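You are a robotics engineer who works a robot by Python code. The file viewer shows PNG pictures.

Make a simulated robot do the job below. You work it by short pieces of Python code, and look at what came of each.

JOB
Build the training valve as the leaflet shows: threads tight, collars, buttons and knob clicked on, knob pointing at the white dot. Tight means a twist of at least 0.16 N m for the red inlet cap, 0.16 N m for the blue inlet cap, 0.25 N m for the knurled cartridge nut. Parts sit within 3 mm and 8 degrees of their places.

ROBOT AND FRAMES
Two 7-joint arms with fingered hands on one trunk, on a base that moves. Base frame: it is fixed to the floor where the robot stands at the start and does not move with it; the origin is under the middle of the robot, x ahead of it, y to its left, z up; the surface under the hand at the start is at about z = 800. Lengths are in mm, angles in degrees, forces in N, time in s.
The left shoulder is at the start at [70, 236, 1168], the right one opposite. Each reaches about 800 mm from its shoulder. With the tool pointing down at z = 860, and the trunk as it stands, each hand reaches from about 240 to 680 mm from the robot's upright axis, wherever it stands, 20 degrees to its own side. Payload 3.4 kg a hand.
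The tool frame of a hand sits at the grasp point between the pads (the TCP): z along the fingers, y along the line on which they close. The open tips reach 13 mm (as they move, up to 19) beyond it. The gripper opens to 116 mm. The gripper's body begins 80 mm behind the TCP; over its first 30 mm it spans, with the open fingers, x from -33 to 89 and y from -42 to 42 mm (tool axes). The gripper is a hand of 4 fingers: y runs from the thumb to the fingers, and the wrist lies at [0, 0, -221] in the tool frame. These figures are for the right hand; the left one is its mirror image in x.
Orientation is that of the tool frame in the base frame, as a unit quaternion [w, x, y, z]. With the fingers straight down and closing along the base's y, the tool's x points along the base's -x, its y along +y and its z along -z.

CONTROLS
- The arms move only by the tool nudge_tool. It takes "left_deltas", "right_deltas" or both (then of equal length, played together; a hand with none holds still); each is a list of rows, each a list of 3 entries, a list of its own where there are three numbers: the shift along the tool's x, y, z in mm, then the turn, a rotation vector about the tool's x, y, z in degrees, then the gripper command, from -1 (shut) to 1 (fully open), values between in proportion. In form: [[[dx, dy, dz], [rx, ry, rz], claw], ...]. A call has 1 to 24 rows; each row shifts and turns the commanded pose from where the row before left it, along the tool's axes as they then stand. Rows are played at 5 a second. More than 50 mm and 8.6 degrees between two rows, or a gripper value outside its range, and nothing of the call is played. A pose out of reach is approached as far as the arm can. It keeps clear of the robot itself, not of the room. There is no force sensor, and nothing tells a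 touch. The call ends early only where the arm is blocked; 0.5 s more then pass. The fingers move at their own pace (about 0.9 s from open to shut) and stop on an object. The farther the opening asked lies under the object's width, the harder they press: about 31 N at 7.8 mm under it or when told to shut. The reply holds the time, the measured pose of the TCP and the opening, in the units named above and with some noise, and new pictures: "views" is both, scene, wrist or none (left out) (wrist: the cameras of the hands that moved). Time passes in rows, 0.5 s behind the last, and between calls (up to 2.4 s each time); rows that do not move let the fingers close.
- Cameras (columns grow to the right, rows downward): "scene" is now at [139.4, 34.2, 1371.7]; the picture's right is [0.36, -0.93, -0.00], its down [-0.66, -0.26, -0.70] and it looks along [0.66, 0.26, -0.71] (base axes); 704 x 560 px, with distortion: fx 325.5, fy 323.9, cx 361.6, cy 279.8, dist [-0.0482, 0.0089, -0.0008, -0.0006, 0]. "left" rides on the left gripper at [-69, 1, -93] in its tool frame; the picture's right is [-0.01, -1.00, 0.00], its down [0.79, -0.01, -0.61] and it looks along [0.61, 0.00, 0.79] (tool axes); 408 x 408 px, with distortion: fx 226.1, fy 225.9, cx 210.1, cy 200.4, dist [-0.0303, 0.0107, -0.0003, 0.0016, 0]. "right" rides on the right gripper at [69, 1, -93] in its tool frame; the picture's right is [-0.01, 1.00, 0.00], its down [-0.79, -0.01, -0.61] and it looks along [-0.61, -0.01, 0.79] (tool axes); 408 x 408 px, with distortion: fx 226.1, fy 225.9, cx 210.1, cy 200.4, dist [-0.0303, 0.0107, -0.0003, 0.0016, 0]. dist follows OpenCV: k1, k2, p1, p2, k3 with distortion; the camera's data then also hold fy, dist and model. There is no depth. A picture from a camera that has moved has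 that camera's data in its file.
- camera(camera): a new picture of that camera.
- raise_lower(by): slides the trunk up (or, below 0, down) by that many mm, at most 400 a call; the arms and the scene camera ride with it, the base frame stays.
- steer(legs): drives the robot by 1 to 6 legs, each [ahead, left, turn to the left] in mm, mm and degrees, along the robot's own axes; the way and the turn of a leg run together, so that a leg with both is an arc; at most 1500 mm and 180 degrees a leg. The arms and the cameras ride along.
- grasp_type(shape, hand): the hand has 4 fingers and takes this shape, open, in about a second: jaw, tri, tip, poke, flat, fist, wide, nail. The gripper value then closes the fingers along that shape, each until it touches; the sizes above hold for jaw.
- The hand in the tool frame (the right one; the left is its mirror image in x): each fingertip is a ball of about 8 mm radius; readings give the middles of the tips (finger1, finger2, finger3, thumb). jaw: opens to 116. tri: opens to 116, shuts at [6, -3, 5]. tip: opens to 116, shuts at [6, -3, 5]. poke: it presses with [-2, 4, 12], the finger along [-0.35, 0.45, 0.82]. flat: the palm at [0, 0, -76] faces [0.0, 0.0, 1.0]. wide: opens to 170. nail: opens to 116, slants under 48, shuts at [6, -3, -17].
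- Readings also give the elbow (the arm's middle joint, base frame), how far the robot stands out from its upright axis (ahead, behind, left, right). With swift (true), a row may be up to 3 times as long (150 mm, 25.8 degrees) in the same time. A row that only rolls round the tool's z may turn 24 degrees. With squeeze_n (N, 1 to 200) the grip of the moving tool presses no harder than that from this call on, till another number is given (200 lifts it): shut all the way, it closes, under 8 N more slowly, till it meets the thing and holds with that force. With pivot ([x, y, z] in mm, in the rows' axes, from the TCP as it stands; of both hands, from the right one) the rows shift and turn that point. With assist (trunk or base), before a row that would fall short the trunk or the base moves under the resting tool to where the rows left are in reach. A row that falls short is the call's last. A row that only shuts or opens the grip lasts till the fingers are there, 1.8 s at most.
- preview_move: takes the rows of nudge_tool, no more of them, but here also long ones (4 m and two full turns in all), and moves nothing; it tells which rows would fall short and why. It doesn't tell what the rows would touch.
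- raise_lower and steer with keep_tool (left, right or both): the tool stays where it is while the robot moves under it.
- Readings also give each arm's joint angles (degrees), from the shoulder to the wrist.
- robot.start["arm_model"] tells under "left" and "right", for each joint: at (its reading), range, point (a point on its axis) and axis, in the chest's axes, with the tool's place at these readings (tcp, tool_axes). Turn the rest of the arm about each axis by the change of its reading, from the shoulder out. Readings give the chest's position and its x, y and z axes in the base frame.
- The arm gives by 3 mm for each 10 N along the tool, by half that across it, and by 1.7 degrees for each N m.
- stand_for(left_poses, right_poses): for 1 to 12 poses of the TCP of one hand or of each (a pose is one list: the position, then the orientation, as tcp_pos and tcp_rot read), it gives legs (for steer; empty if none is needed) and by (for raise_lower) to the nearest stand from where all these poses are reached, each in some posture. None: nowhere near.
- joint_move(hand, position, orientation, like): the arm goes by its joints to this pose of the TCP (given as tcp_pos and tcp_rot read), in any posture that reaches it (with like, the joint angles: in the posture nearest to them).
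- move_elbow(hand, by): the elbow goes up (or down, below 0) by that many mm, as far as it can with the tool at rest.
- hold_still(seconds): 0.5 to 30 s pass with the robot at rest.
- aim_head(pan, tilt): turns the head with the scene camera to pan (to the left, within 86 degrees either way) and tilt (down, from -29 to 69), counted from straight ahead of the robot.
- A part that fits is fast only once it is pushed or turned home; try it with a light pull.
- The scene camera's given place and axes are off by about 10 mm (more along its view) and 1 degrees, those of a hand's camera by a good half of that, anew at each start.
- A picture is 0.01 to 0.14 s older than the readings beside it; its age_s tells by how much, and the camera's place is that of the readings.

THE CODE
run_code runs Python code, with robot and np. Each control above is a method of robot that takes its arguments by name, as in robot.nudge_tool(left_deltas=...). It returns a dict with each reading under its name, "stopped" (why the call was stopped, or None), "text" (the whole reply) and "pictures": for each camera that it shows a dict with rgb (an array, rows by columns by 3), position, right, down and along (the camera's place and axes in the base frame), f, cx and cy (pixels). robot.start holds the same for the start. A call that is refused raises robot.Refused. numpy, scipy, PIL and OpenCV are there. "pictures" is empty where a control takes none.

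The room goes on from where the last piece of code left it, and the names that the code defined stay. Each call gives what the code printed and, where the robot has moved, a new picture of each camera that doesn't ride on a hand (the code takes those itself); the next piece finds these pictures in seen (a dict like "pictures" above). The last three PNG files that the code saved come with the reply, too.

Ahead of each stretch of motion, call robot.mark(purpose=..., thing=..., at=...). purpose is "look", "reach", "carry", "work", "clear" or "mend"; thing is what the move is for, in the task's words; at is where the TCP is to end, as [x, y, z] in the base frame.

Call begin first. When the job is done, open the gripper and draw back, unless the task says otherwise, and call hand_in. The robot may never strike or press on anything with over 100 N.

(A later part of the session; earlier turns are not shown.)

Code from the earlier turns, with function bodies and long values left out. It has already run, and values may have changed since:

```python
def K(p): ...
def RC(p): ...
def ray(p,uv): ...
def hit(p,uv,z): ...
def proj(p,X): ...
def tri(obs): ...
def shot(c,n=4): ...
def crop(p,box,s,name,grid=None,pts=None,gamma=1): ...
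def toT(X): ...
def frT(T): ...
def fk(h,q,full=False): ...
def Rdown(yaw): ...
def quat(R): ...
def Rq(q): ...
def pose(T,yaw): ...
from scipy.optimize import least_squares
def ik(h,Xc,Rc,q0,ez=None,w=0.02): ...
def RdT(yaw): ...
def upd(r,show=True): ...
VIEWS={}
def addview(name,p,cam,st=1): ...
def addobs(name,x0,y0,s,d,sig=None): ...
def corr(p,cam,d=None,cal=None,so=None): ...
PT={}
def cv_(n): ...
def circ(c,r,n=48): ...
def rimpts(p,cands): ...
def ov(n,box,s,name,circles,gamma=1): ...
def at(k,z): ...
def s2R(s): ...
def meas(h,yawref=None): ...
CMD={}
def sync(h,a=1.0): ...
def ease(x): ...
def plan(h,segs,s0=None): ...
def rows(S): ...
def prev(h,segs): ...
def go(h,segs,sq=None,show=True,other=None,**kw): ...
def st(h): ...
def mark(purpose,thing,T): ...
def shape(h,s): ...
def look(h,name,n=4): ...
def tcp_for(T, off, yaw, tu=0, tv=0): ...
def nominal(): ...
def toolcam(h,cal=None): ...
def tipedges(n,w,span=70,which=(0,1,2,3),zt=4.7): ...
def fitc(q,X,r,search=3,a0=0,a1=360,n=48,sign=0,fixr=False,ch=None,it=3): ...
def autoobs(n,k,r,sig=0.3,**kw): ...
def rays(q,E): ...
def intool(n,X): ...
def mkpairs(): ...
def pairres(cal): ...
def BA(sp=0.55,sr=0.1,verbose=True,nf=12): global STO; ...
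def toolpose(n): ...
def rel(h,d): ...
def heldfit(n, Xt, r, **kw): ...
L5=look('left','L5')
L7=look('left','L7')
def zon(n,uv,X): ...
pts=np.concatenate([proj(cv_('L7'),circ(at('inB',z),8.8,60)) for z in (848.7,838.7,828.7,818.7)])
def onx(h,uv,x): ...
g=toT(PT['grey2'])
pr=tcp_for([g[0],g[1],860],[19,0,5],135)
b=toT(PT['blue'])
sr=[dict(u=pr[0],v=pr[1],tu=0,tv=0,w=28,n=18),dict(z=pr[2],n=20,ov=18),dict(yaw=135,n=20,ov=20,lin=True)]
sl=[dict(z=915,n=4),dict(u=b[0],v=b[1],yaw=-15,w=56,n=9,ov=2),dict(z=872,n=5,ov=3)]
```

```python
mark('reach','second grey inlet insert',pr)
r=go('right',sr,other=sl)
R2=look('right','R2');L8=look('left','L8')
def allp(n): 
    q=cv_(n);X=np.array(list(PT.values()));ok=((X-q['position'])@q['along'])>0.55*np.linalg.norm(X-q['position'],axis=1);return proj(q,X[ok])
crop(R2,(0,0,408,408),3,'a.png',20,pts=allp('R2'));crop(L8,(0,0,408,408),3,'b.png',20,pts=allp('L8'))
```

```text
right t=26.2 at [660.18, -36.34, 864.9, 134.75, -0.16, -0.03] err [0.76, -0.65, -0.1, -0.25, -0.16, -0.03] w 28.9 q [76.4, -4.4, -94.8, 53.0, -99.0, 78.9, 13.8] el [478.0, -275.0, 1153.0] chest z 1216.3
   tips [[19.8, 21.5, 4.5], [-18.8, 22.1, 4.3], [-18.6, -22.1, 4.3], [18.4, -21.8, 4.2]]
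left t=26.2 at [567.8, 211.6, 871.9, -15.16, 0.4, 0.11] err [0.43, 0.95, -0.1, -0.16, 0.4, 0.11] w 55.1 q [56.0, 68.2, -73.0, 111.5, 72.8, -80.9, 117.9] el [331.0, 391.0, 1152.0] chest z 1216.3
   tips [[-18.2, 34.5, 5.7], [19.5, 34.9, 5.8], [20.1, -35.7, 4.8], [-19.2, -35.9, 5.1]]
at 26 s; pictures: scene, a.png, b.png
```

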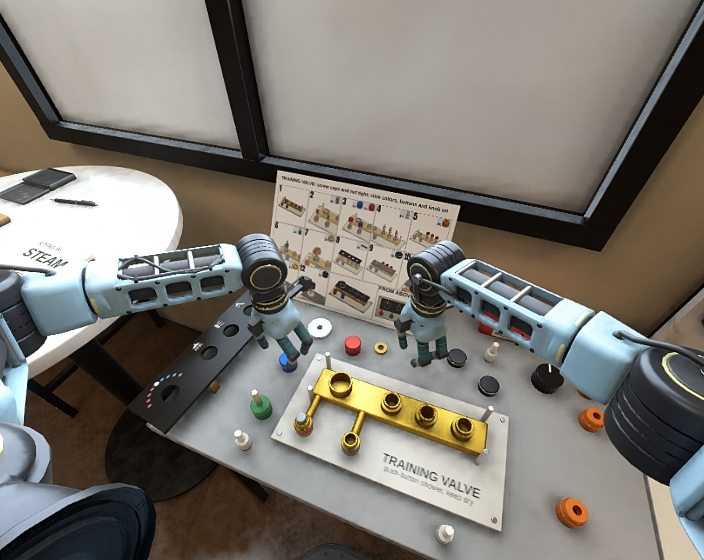

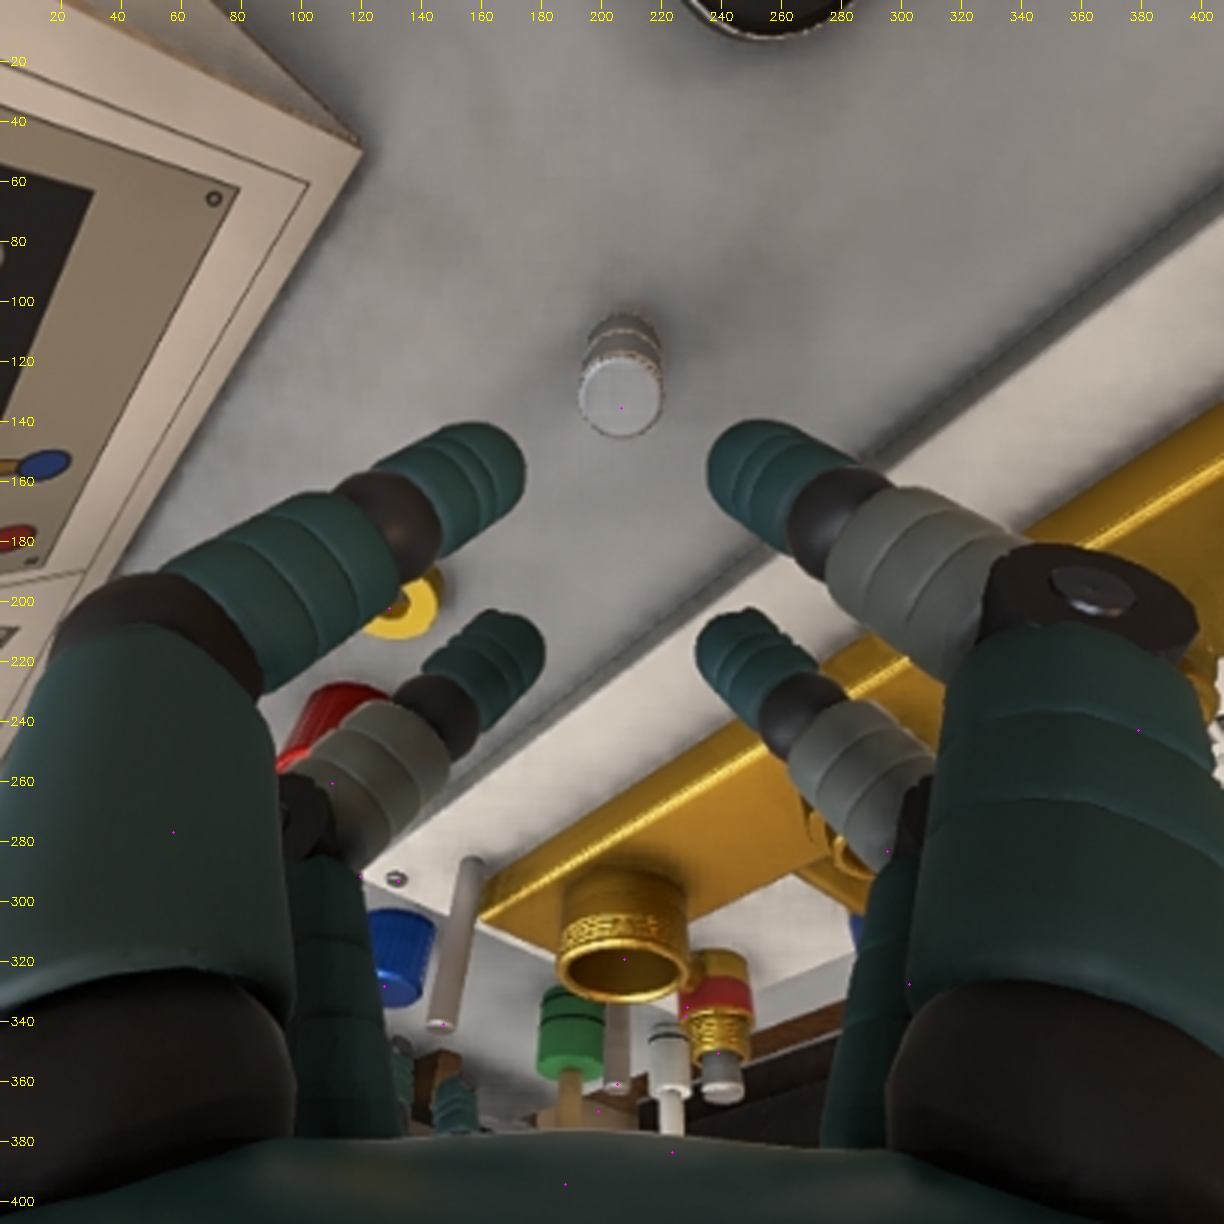

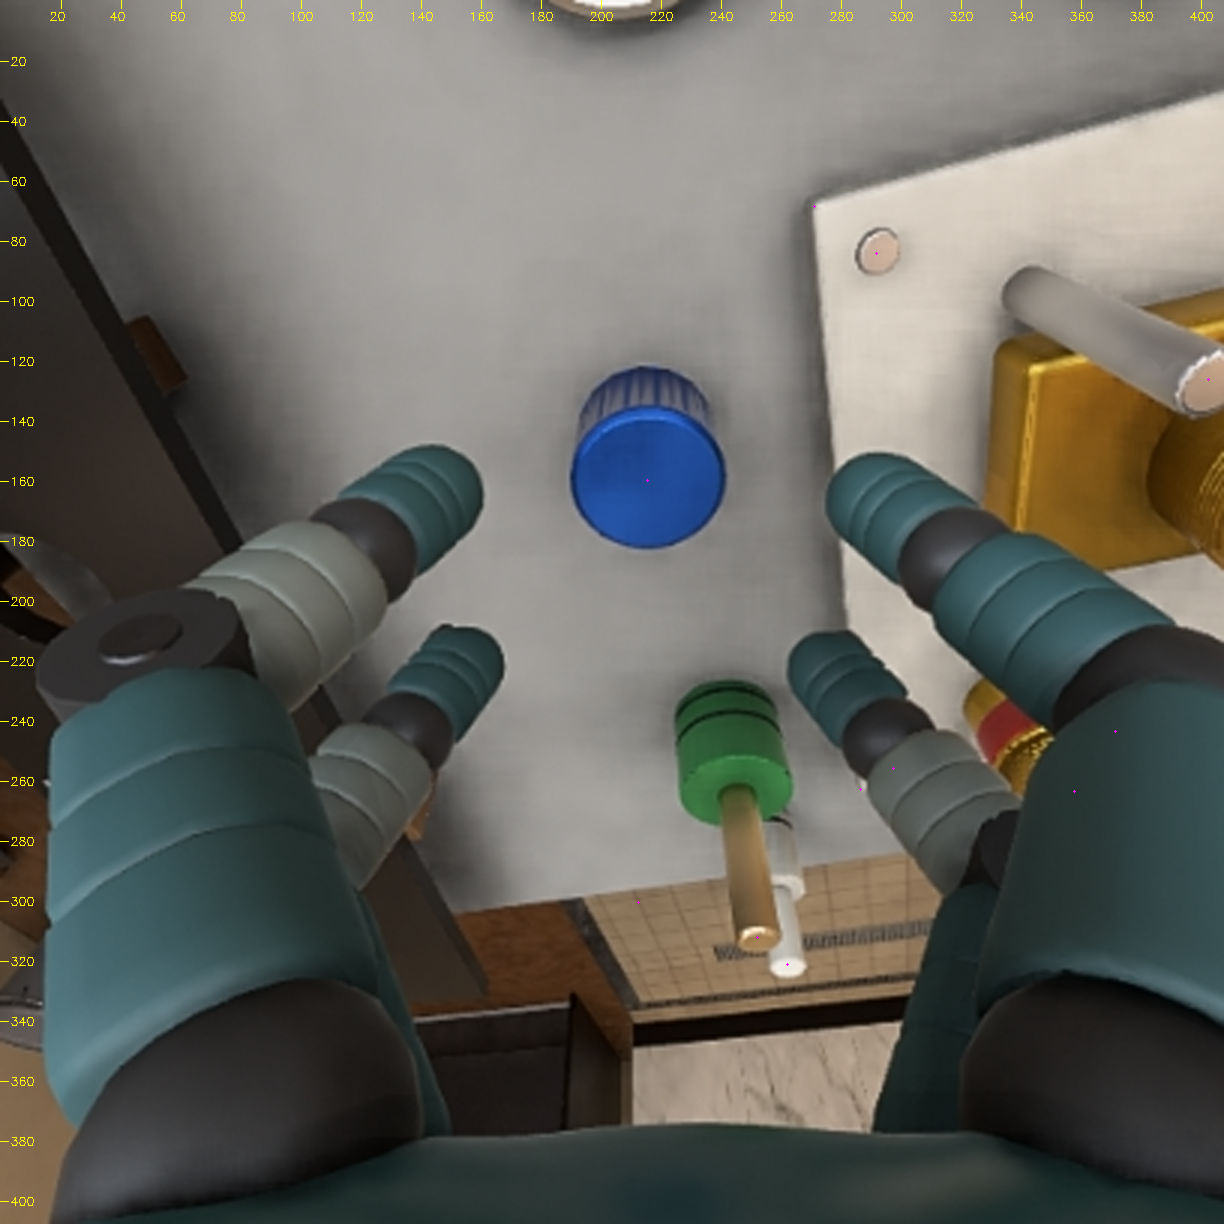

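```python
addobs('R2',0,0,3,dict(big=(624,972),pBL=(441,1025),pFL=(616,1086),sBL=(397,879)),0.5)
addobs('L8',0,0,3,dict(sBL=(877,251),bBL=(813,202),green=(759,937),white1=(788,966)),0.5)
o1=autoobs('R2','grey2',8.2,search=5);o2=autoobs('L8','blue',17.5,search=3);o3=autoobs('L8','pBL',4.8,search=3)
tipedges('R2',28);tipedges('L8',55.3);mkpairs()
for n in ['S0','S1','L1']: VIEWS[n]['obs']['big']=(*VIEWS[n]['obs']['big'][:2],0.8)
BA()
print(intool('R2',PT['grey2']),intool('L8',PT['blue']),toolpose('R2')[0],toolpose('L8')[0])
for k in ['grey2','blue','big','inB','p1','p2','p3']: print(k,toT(PT[k]))
crop(R2,(170,90,250,160),10,'a.png',10,pts=o1['E']);crop(L8,(170,110,260,190),10,'b.png',10,pts=o2['E'])
```

```text
R2 grey2 T [674.63, -50.45, 831.09] r 7.55 res 0.12 was [672.9 -49.1 831.1]
L8 blue T [566.75, 210.68, 826.14] r 17.53 res 0.10 was [567.4 210.7 826.1]
L8 pBL T [584.04, 124.73, 868.41] r 4.39 res 0.11 was [584.6 125.  868.4]
L1 rms 0.31 vd [0.21, -0.33, -0.2, -0.03, -0.11, -0.01] {'big': [-0.0, 1.2]}
L7 rms 0.18 vd [0.31, 0.65, 0.1, 0.04, -0.01, 0.03] {}
R2 rms 0.13 vd [-0.47, 0.26, -0.1, 0.01, -0.01, 0.03] {}
L8 rms 0.17 vd [0.13, -0.05, -0.21, -0.01, -0.0, -0.01] {}
scene [0.64, 4.33, 1.08, 0.26, 0.64, -0.1] sd [1.67, 1.56, 1.03, 0.15, 0.15, 0.11]
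left [-4.02, -1.99, -1.66, 0.25, 0.58, -0.18] sd [0.4, 0.37, 0.73, 0.13, 0.14, 0.11]
right [2.3, 0.57, 3.55, -0.18, -0.04, -0.02] sd [0.46, 0.43, 0.66, 0.16, 0.15, 0.1]
{0: array([-0.3, -0.5, -0. ])}
[19.3  0.1 34.3] [-0.2 -0.7 45.9] [660.3 -35.8 864.6] [567.4 211.1 872.4]
grey2 [673.8 -49.7 830.3]
blue [567.5 210.5 826.5]
big [546.4  81.6 853.7]
inB [458.7  26.9 848.6]
p1 [546.4 -18.1 854.6]
p2 [546.5 -83.1 854.7]
p3 [ 546.6 -148.5  854.6]
at 26 s; pictures: a.png, b.png
```

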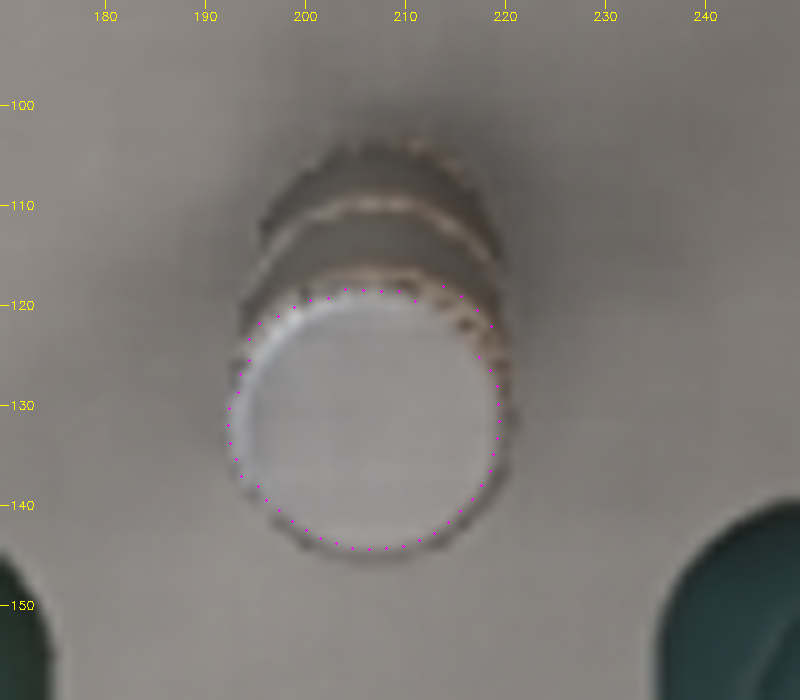

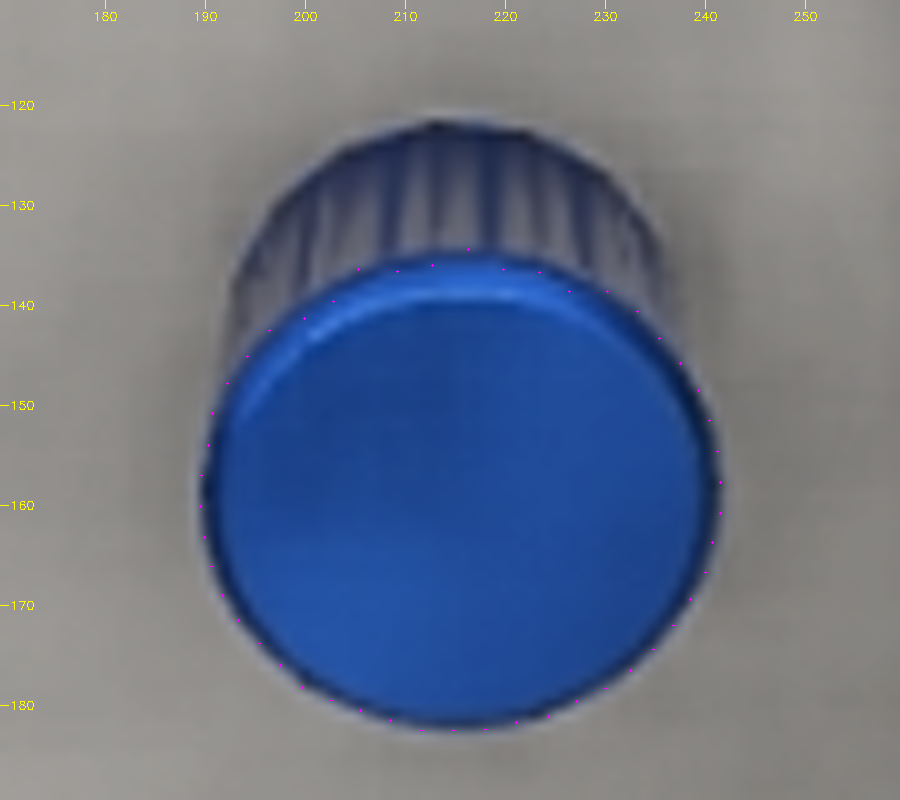

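```python
p=rel('right',[0.3,0.1,34.8]);mark('reach','second grey inlet insert',p)
r=go('right',[dict(p=p,n=5),dict(w=0,n=1)],sq=10)
R3=look('right','R3');crop(R3,(150,100,270,200),8,'a.png',10)
ot=heldfit('R3',[19,0,-1.3],8.2,search=3);print('top',ot['t'],ot['r'],ot['res'])
ob=heldfit('R3',[19,0,28.2],8.0,search=3,a0=159-80,a1=159+80,fixr=True);print('bottom',ob['t'],ob['res'])
```

```text
right t=29.1 at [659.65, -33.56, 830.8, 134.75, -0.25, 0.03] err [0.1, 2.41, 0.6, -0.25, -0.25, 0.03] w 9.8 q [72.9, -6.8, -96.4, 47.5, -100.2, 75.4, 11.7] el [470.0, -264.0, 1133.0] chest z 1216.3
   tips [[19.2, 16.2, 5.3], [-18.2, 7.3, 3.8], [-19.7, -7.3, 5.4], [19.0, -15.3, 5.3]]
top [20.9  0.3 -1.3] 7.683428409114988 0.16411156184504205
bottom [20.3  0.2 28.2] 0.06332868412390127
at 29 s; pictures: scene, a.png
```

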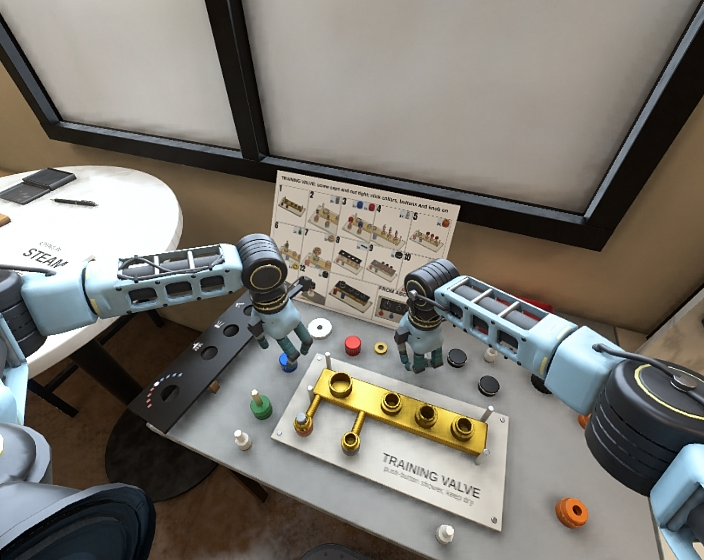

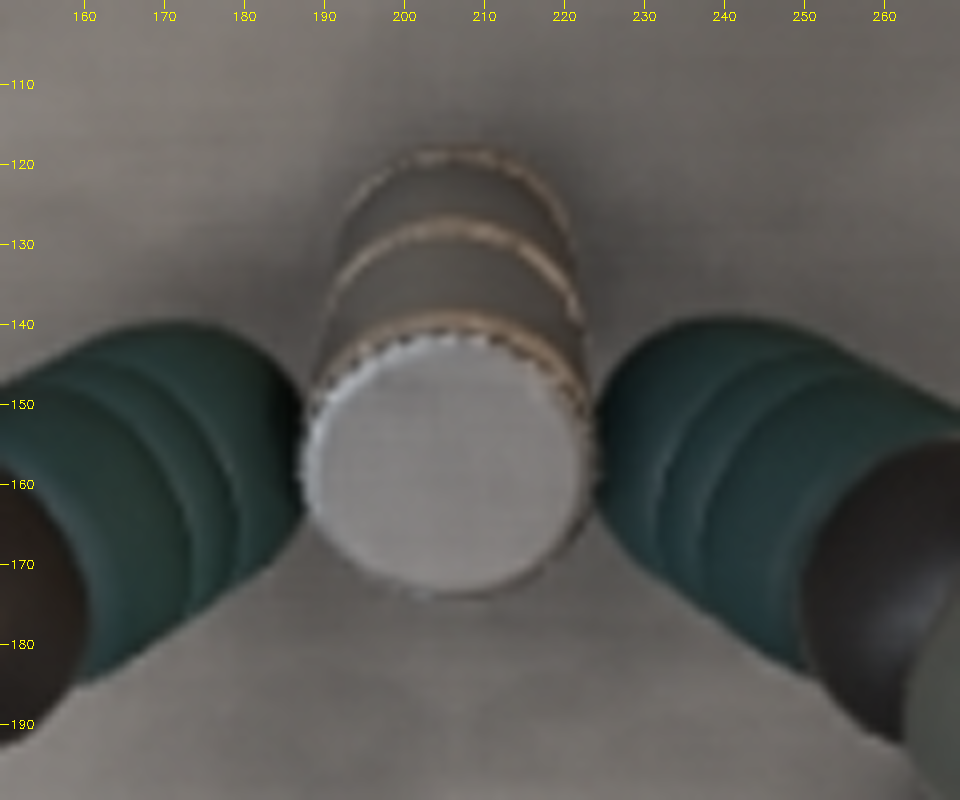

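```python
T=toT(PT['inB'])
p=tcp_for([T[0],T[1],T[2]+12],[20.8,0.2,28.7],125);print(p)
mark('carry','second grey inlet insert',p)
r=go('right',[dict(n=1),dict(z=910,n=6),dict(u=p[0],v=p[1],yaw=125,n=11,ov=3),dict(z=p[2],n=4,ov=3)])
R4=look('right','R4')
pts=np.concatenate([proj(cv_('R4'),circ(PT['inB'],8.7)),allp('R4')])
crop(R4,(0,0,408,408),3,'a.png',20,pts=pts);crop(R4,(150,75,260,195),9,'b.png',10,pts=pts)
```

```text
[446.9  44.  889.3]
right t=32.7 at [447.34, 41.59, 888.6, 125.04, -0.18, 0.14] err [0.42, -2.45, -0.7, 0.04, -0.18, 0.14] w 7.7 q [76.5, -8.0, -98.3, 91.3, -103.6, 84.2, 65.7] el [473.0, -259.0, 1152.0] chest z 1216.4
   tips [[19.2, 13.7, 4.4], [-19.2, 6.1, 4.6], [-18.7, -4.7, 4.9], [18.7, -11.9, 4.0]]
at 33 s; pictures: scene, a.png, b.png
```

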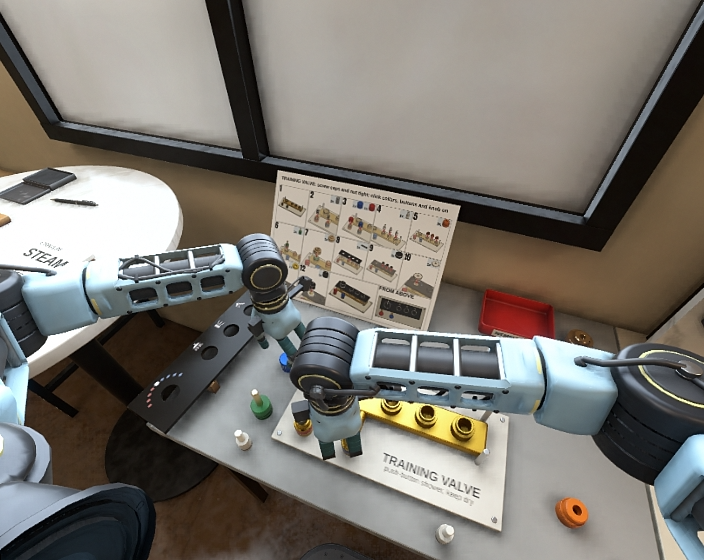

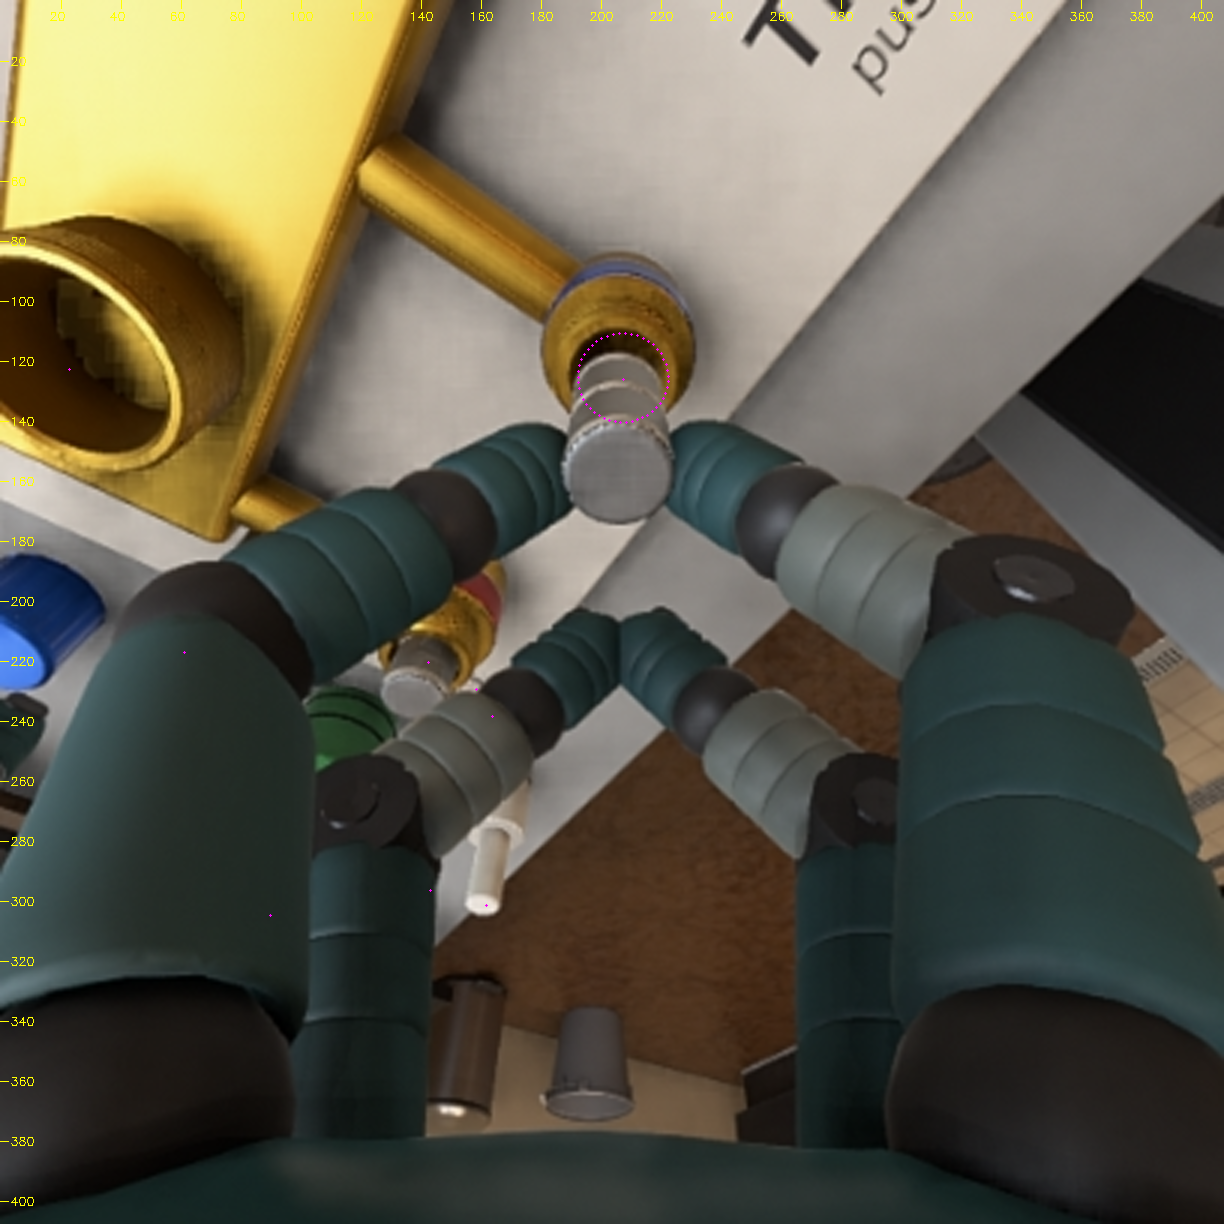

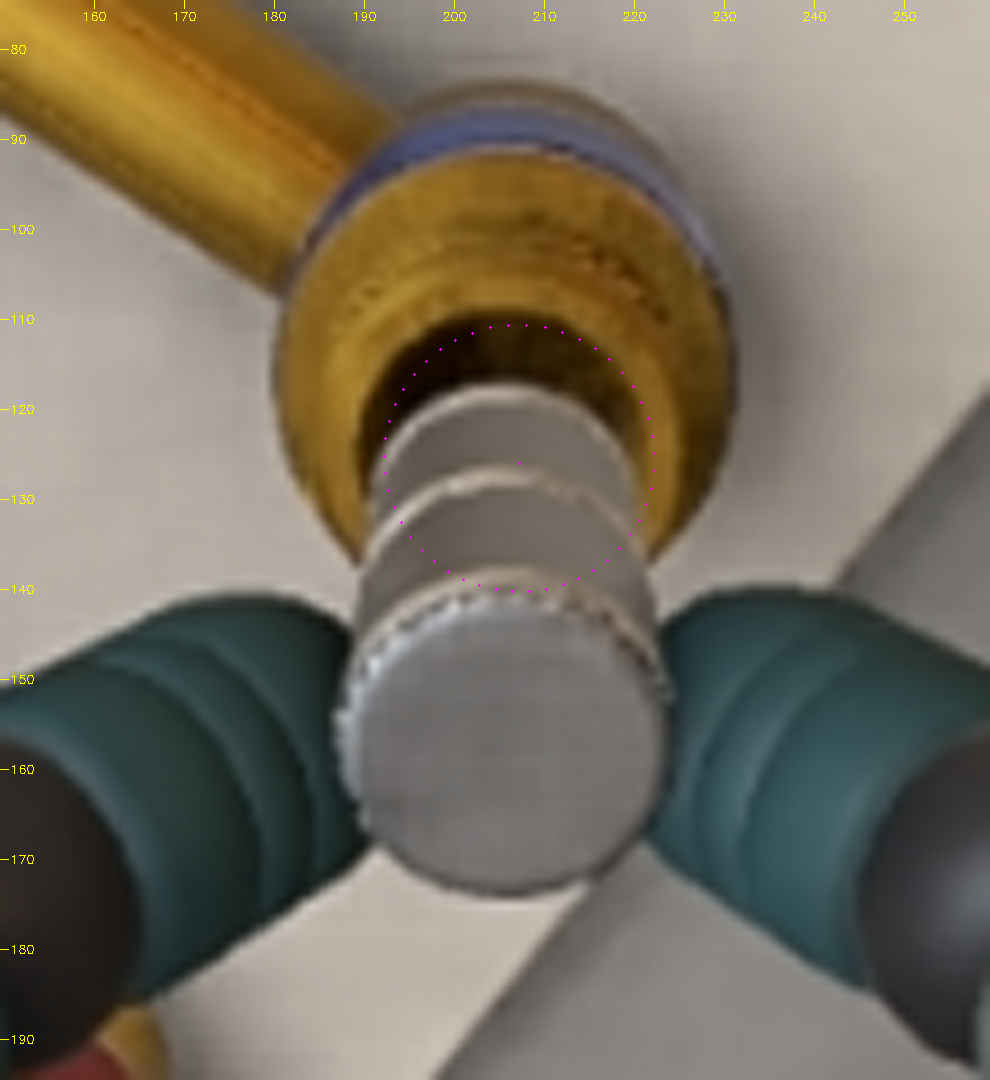

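```python
# camera side in table angles for the right hand: yaw+180
o3=autoobs('R4','inB',8.7,search=3,sign=1,a0=305-90,a1=305+90,fixr=True)
addobs('R4',0,0,3,dict(white1=(483,905)),0.5)
o4=autoobs('R4','big',18,search=4,sign=1,sig=0.6)
BA()
ot=heldfit('R4',[21,0,-1.3],8.2,search=2);print('top',ot['t'],ot['r'],ot['res'])
ob=heldfit('R4',[21,0,28.2],8.0,search=2,a0=159-80,a1=159+80,fixr=True);print('bottom',ob['t'],ob['res'])
print('bore',intool('R4',PT['inB']),toolpose('R4')[0],CMD['right'])
crop(R4,(0,65,260,195),5,'b.png',10,pts=np.r_[o3['E'],o4['E'],ob['E']])
```

```text
R4 inB T [460.23, 26.63, 848.6] r 8.70 res 0.12 was [458.7  26.9 848.6]
R4 big T [546.72, 80.76, 853.7] r 17.89 res 0.12 was [546.4  81.6 853.7]
L1 rms 0.34 vd [0.23, -0.35, -0.26, -0.03, -0.12, -0.03] {'big': [-0.2, 1.5]}
R2 rms 0.17 vd [-0.32, 0.36, -0.13, 0.02, -0.02, 0.01] {}
L8 rms 0.16 vd [0.13, -0.06, -0.2, -0.02, 0.0, -0.02] {}
R4 rms 0.16 vd [-0.71, -0.13, 0.2, -0.01, 0.02, 0.03] {}
scene [0.8, 3.98, 1.34, 0.24, 0.63, -0.11] sd [1.53, 1.54, 1.01, 0.15, 0.14, 0.11]
left [-4.11, -2.1, -1.82, 0.23, 0.61, -0.21] sd [0.39, 0.36, 0.67, 0.13, 0.14, 0.1]
right [2.65, 0.76, 3.64, -0.14, -0.08, -0.05] sd [0.43, 0.4, 0.61, 0.14, 0.14, 0.09]
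{0: array([-0.2, -0.5, -0. ])}
top [20.7  0.3 -1.3] 8.019111473456054 0.20929186259362512
bottom [21.3 -0.  28.2] 0.07873185274690056
bore [21.6 -0.3 39.9] [446.6  44.4 888.5] [446.9  44.  889.3 125.    0.    0.    0. ]
at 33 s; pictures: b.png
```

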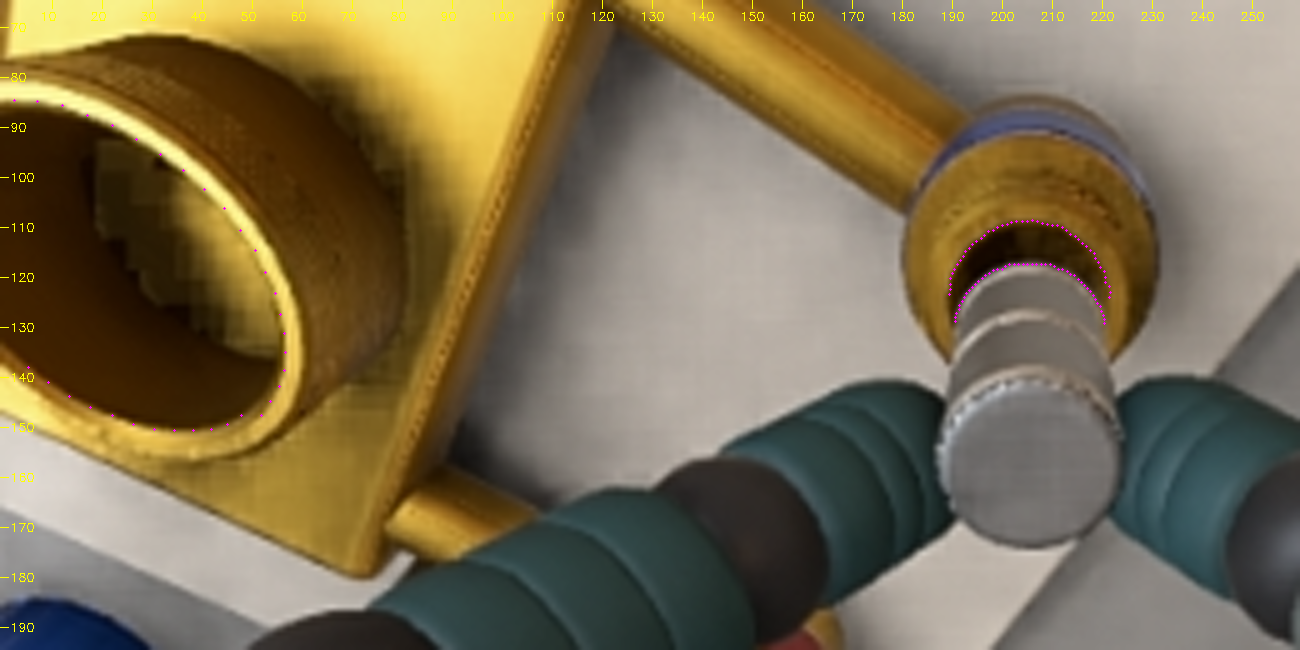

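```python
p=rel('right',[0.2,-0.3,25.5]);mark('carry','second grey inlet insert',p)
r=go('right',[dict(p=p,n=7),dict(w=30,n=1),dict(n=1)],show=False)
p=rel('right',[0,0,-32]);mark('clear','second grey inlet insert',p)
r=go('right',[dict(p=p,w=34,n=4)])
R5=look('right','R5')
crop(R5,(150,75,260,195),9,'b.png',10)
o3=autoobs('R5','inB',8.7,search=2.5,sign=1,a0=305-80,a1=305+80,fixr=True)
ot=fitc('R5',[*o3['c'][:2],862],8.2,search=3);print(ot['T'],ot['r'],zon('R5',ot['uv'],o3['c']))
```

```text
right t=36.9 at [445.81, 44.55, 895.4, 125.04, -0.18, 0.14] err [-1.47, 0.5, -0.4, 0.04, -0.18, 0.14] w 32.4 q [77.0, -8.0, -97.7, 91.7, -103.1, 84.7, 65.9] el [474.0, -257.0, 1152.0] chest z 1216.4
   tips [[19.0, 24.8, 4.2], [-18.8, 25.1, 4.6], [-18.5, -24.9, 5.0], [19.9, -24.8, 4.5]]
R5 inB T [460.54, 26.54, 848.6] r 8.70 res 0.17 was [459.1  26.8 848.6]
[460.   27.2 862. ] 8.509240095099797 (np.float64(864.2472229927222), array([-0.2, -0. ]))
at 37 s; pictures: scene, b.png
```

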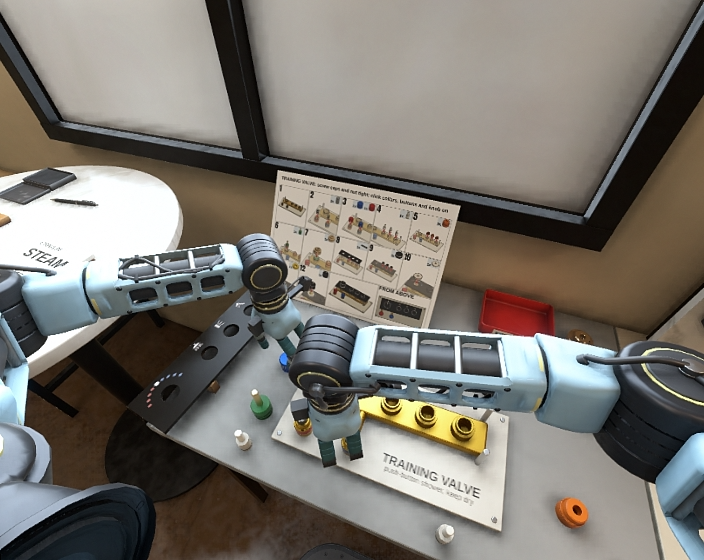

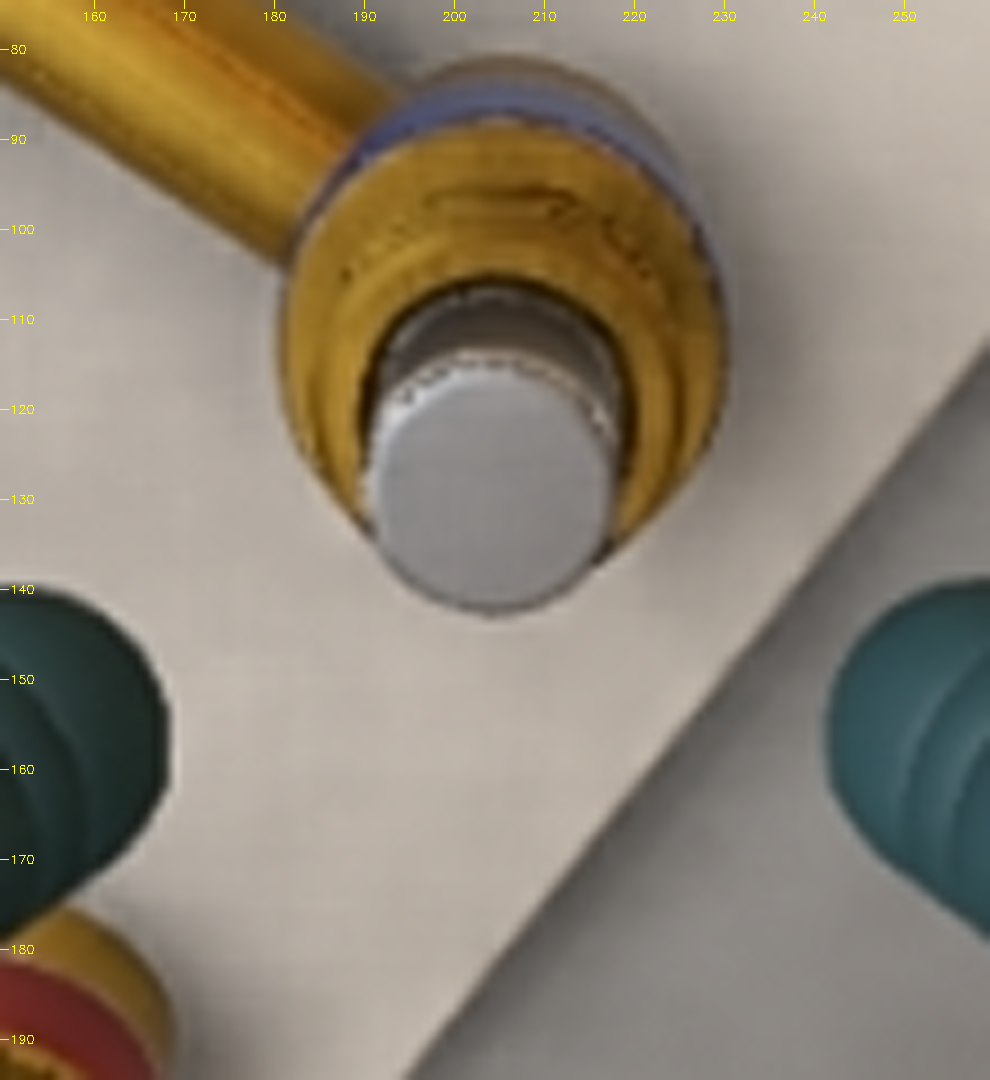

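```python
for n,k in [('R4','inB'),('R5','inB'),('L5','inR'),('L7','inR')]: VIEWS[n]['obs'][k]=(*VIEWS[n]['obs'][k][:2],0.8)
BA(verbose=False)
for k in ['inR','inB','white2','blue']: print(k,toT(PT[k]))
w=toT(PT['white2']);pr=tcp_for([w[0],w[1],888],[19,0,5],80)
t=intool('L8',PT['blue']);print(t)
pl=rel('left',[t[0],t[1],t[2]+3.3]);print(pl)
mark('reach','blue inlet cap',pl)
r=go('left',[dict(p=pl,w=50,n=8)],other=[dict(z=905,n=3),dict(u=pr[0],v=pr[1],yaw=80,w=40,n=11,ov=3),dict(z=pr[2],n=4,ov=4)])
r=go('left',[dict(w=0,n=1),dict(n=2)],sq=15)
L9=look('left','L9');R6=look('right','R6')
crop(L9,(130,100,300,280),6,'a.png',10);crop(R6,(0,0,408,408),3,'b.png',20,pts=allp('R6'))
ot=heldfit('L9',[0,0,-3.3],17.5,search=3);print('top',ot['t'],ot['r'],ot['res'])
ob=heldfit('L9',[0,0,21.2],17.3,search=3,a0=-21-50,a1=-21+50,fixr=True);print('bottom',ob['t'],ob['res'])
```

```text
inR [459.5 116.8 848.6]
inB [459.2  26.8 848.7]
white2 [ 388.6 -151.1  857.4]
blue [567.6 210.5 826.7]
[-0.4 -0.7 45.8]
[567.6 209.9 822.9]
left t=40.4 at [568.08, 209.56, 821.4, -15.16, 0.4, 0.11] err [0.48, -0.29, -1.53, -0.16, 0.4, 0.11] w 50.1 q [51.5, 64.8, -75.3, 106.3, 68.3, -75.2, 117.4] el [332.0, 384.0, 1136.0] chest z 1215.7
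   tips [[-19.2, 33.0, 4.7], [19.0, 33.2, 5.2], [18.6, -33.1, 5.0], [-18.6, -33.0, 5.3]]
right t=40.4 at [393.15, -131.67, 892.7, 80.1, -0.31, 0.09] err [1.23, 0.77, -0.3, 0.1, -0.31, 0.09] w 37.6 q [74.2, 27.8, -100.8, 134.1, -112.6, 87.3, 117.8] el [460.0, -428.0, 1143.0] chest z 1215.7
   tips [[19.6, 28.5, 5.2], [-19.0, 28.4, 4.4], [-19.0, -27.9, 5.3], [19.0, -27.3, 5.1]]
left t=42.6 at [568.02, 209.69, 823.8, -15.16, 0.4, 0.11] err [0.43, -0.16, 0.87, -0.16, 0.4, 0.11] w 11.0 q [51.4, 64.8, -75.3, 106.3, 68.3, -75.1, 117.3] el [332.0, 384.0, 1136.0] chest z 1215.7
   tips [[-18.7, 12.4, 3.5], [19.4, 12.2, 4.2], [20.1, -11.4, 4.0], [-19.0, -10.8, 3.1]]
top [ 1.6  0.2 -3.3] 17.63415814703219 0.17248595932068356
bottom [-0.7 -1.8 21.2] 0.36827782407550014
at 43 s; pictures: scene, a.png, b.png
```

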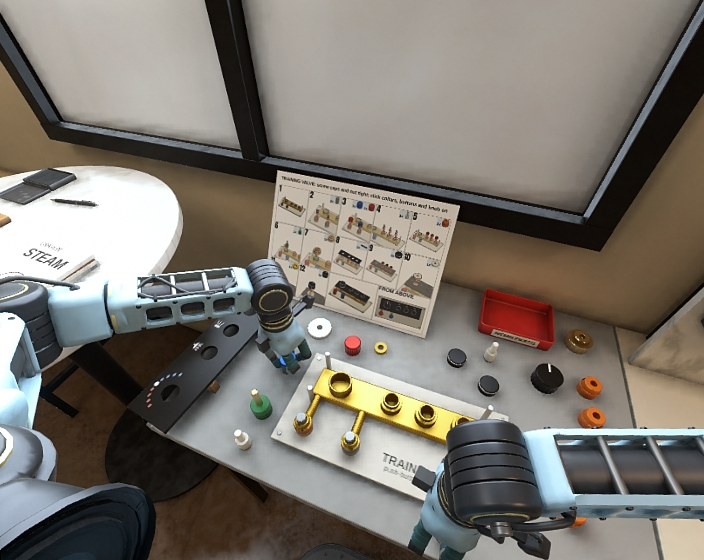

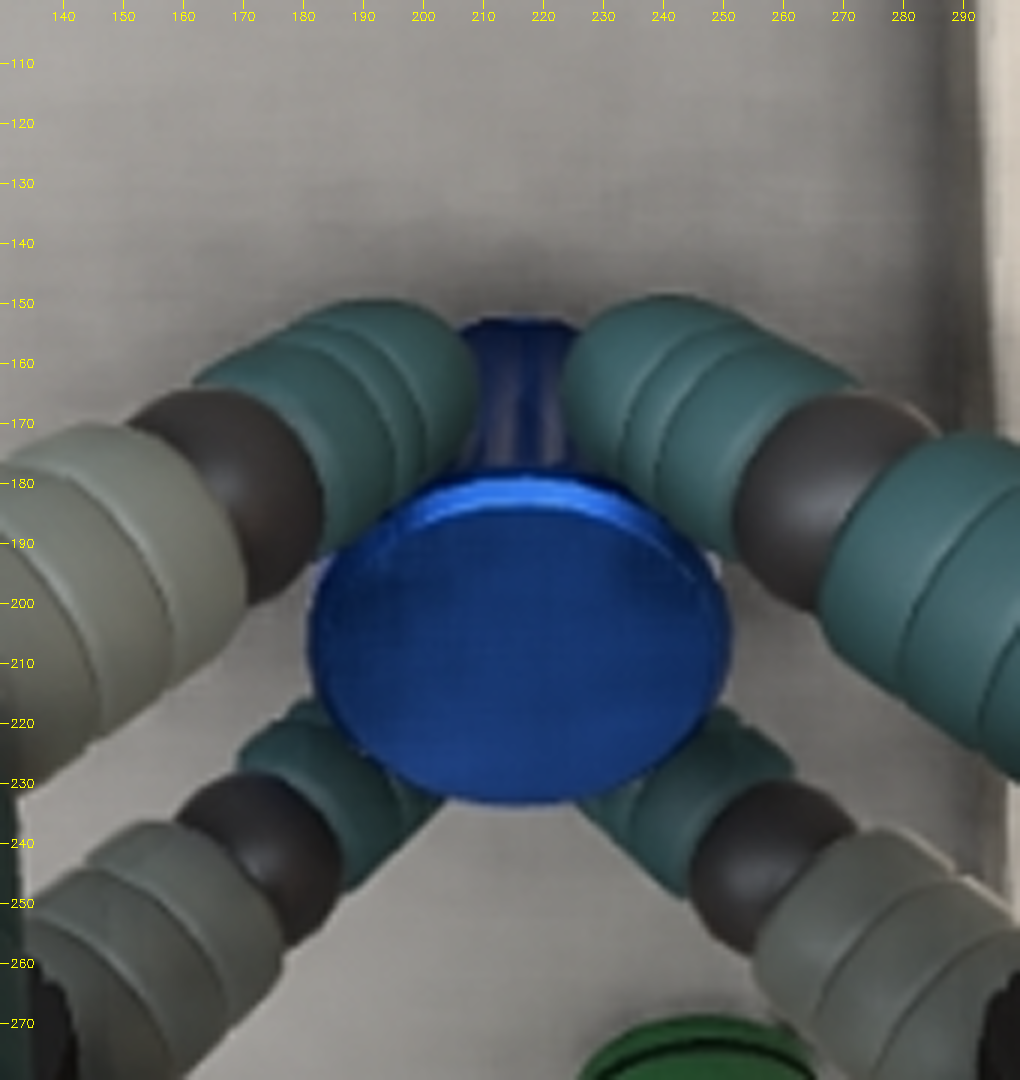

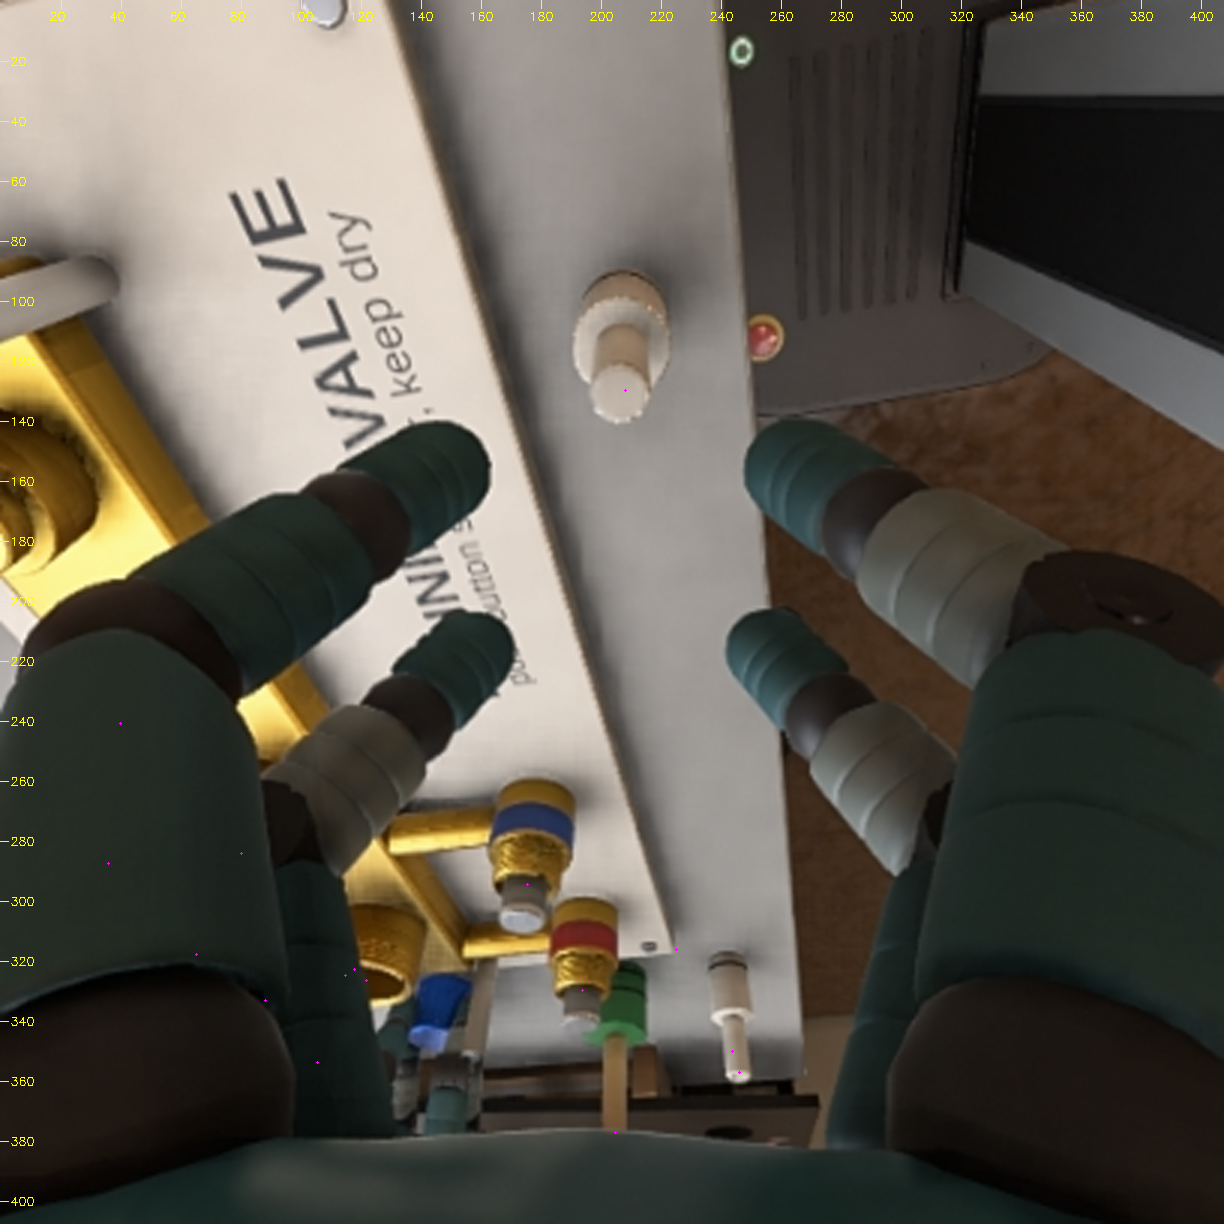

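```python
T=toT(PT['inB']);p=tcp_for([T[0],T[1],868],[0,0.2,20.5],-15)
mark('carry','blue inlet cap',p)
r=go('left',[dict(z=908,n=6),dict(u=p[0],v=p[1],n=10,ov=2),dict(z=p[2],n=4,ov=3)])
L10=look('left','L10');R7=look('right','R7')
crop(L10,(0,0,408,408),3,'a.png',20,pts=allp('L10'));crop(R7,(120,240,260,380),8,'b.png',10,pts=allp('R7'))
ot=heldfit('L10',[0,0,-5.3],17.3,search=3);print('top',ot['t'],ot['r'],ot['res']);print(intool('L10',PT['inB']))
```

```text
left t=46.3 at [459.41, 25.5, 887.5, -15.28, -0.14, -0.07] err [0.29, -1.1, -1.0, -0.28, -0.14, -0.07] w 11.2 q [55.7, 45.7, -80.2, 131.6, 62.0, -94.0, 157.9] el [394.0, 325.0, 1105.0] chest z 1218.4
   tips [[-20.2, 10.8, 3.2], [19.1, 10.9, 3.0], [18.5, -10.3, 2.5], [-19.4, -9.6, 2.7]]
top [ 0.3  0.1 -5.3] 17.40823220268618 0.1314307406527472
[-0.4  0.4 40.4]
at 46 s; pictures: scene, a.png, b.png
```

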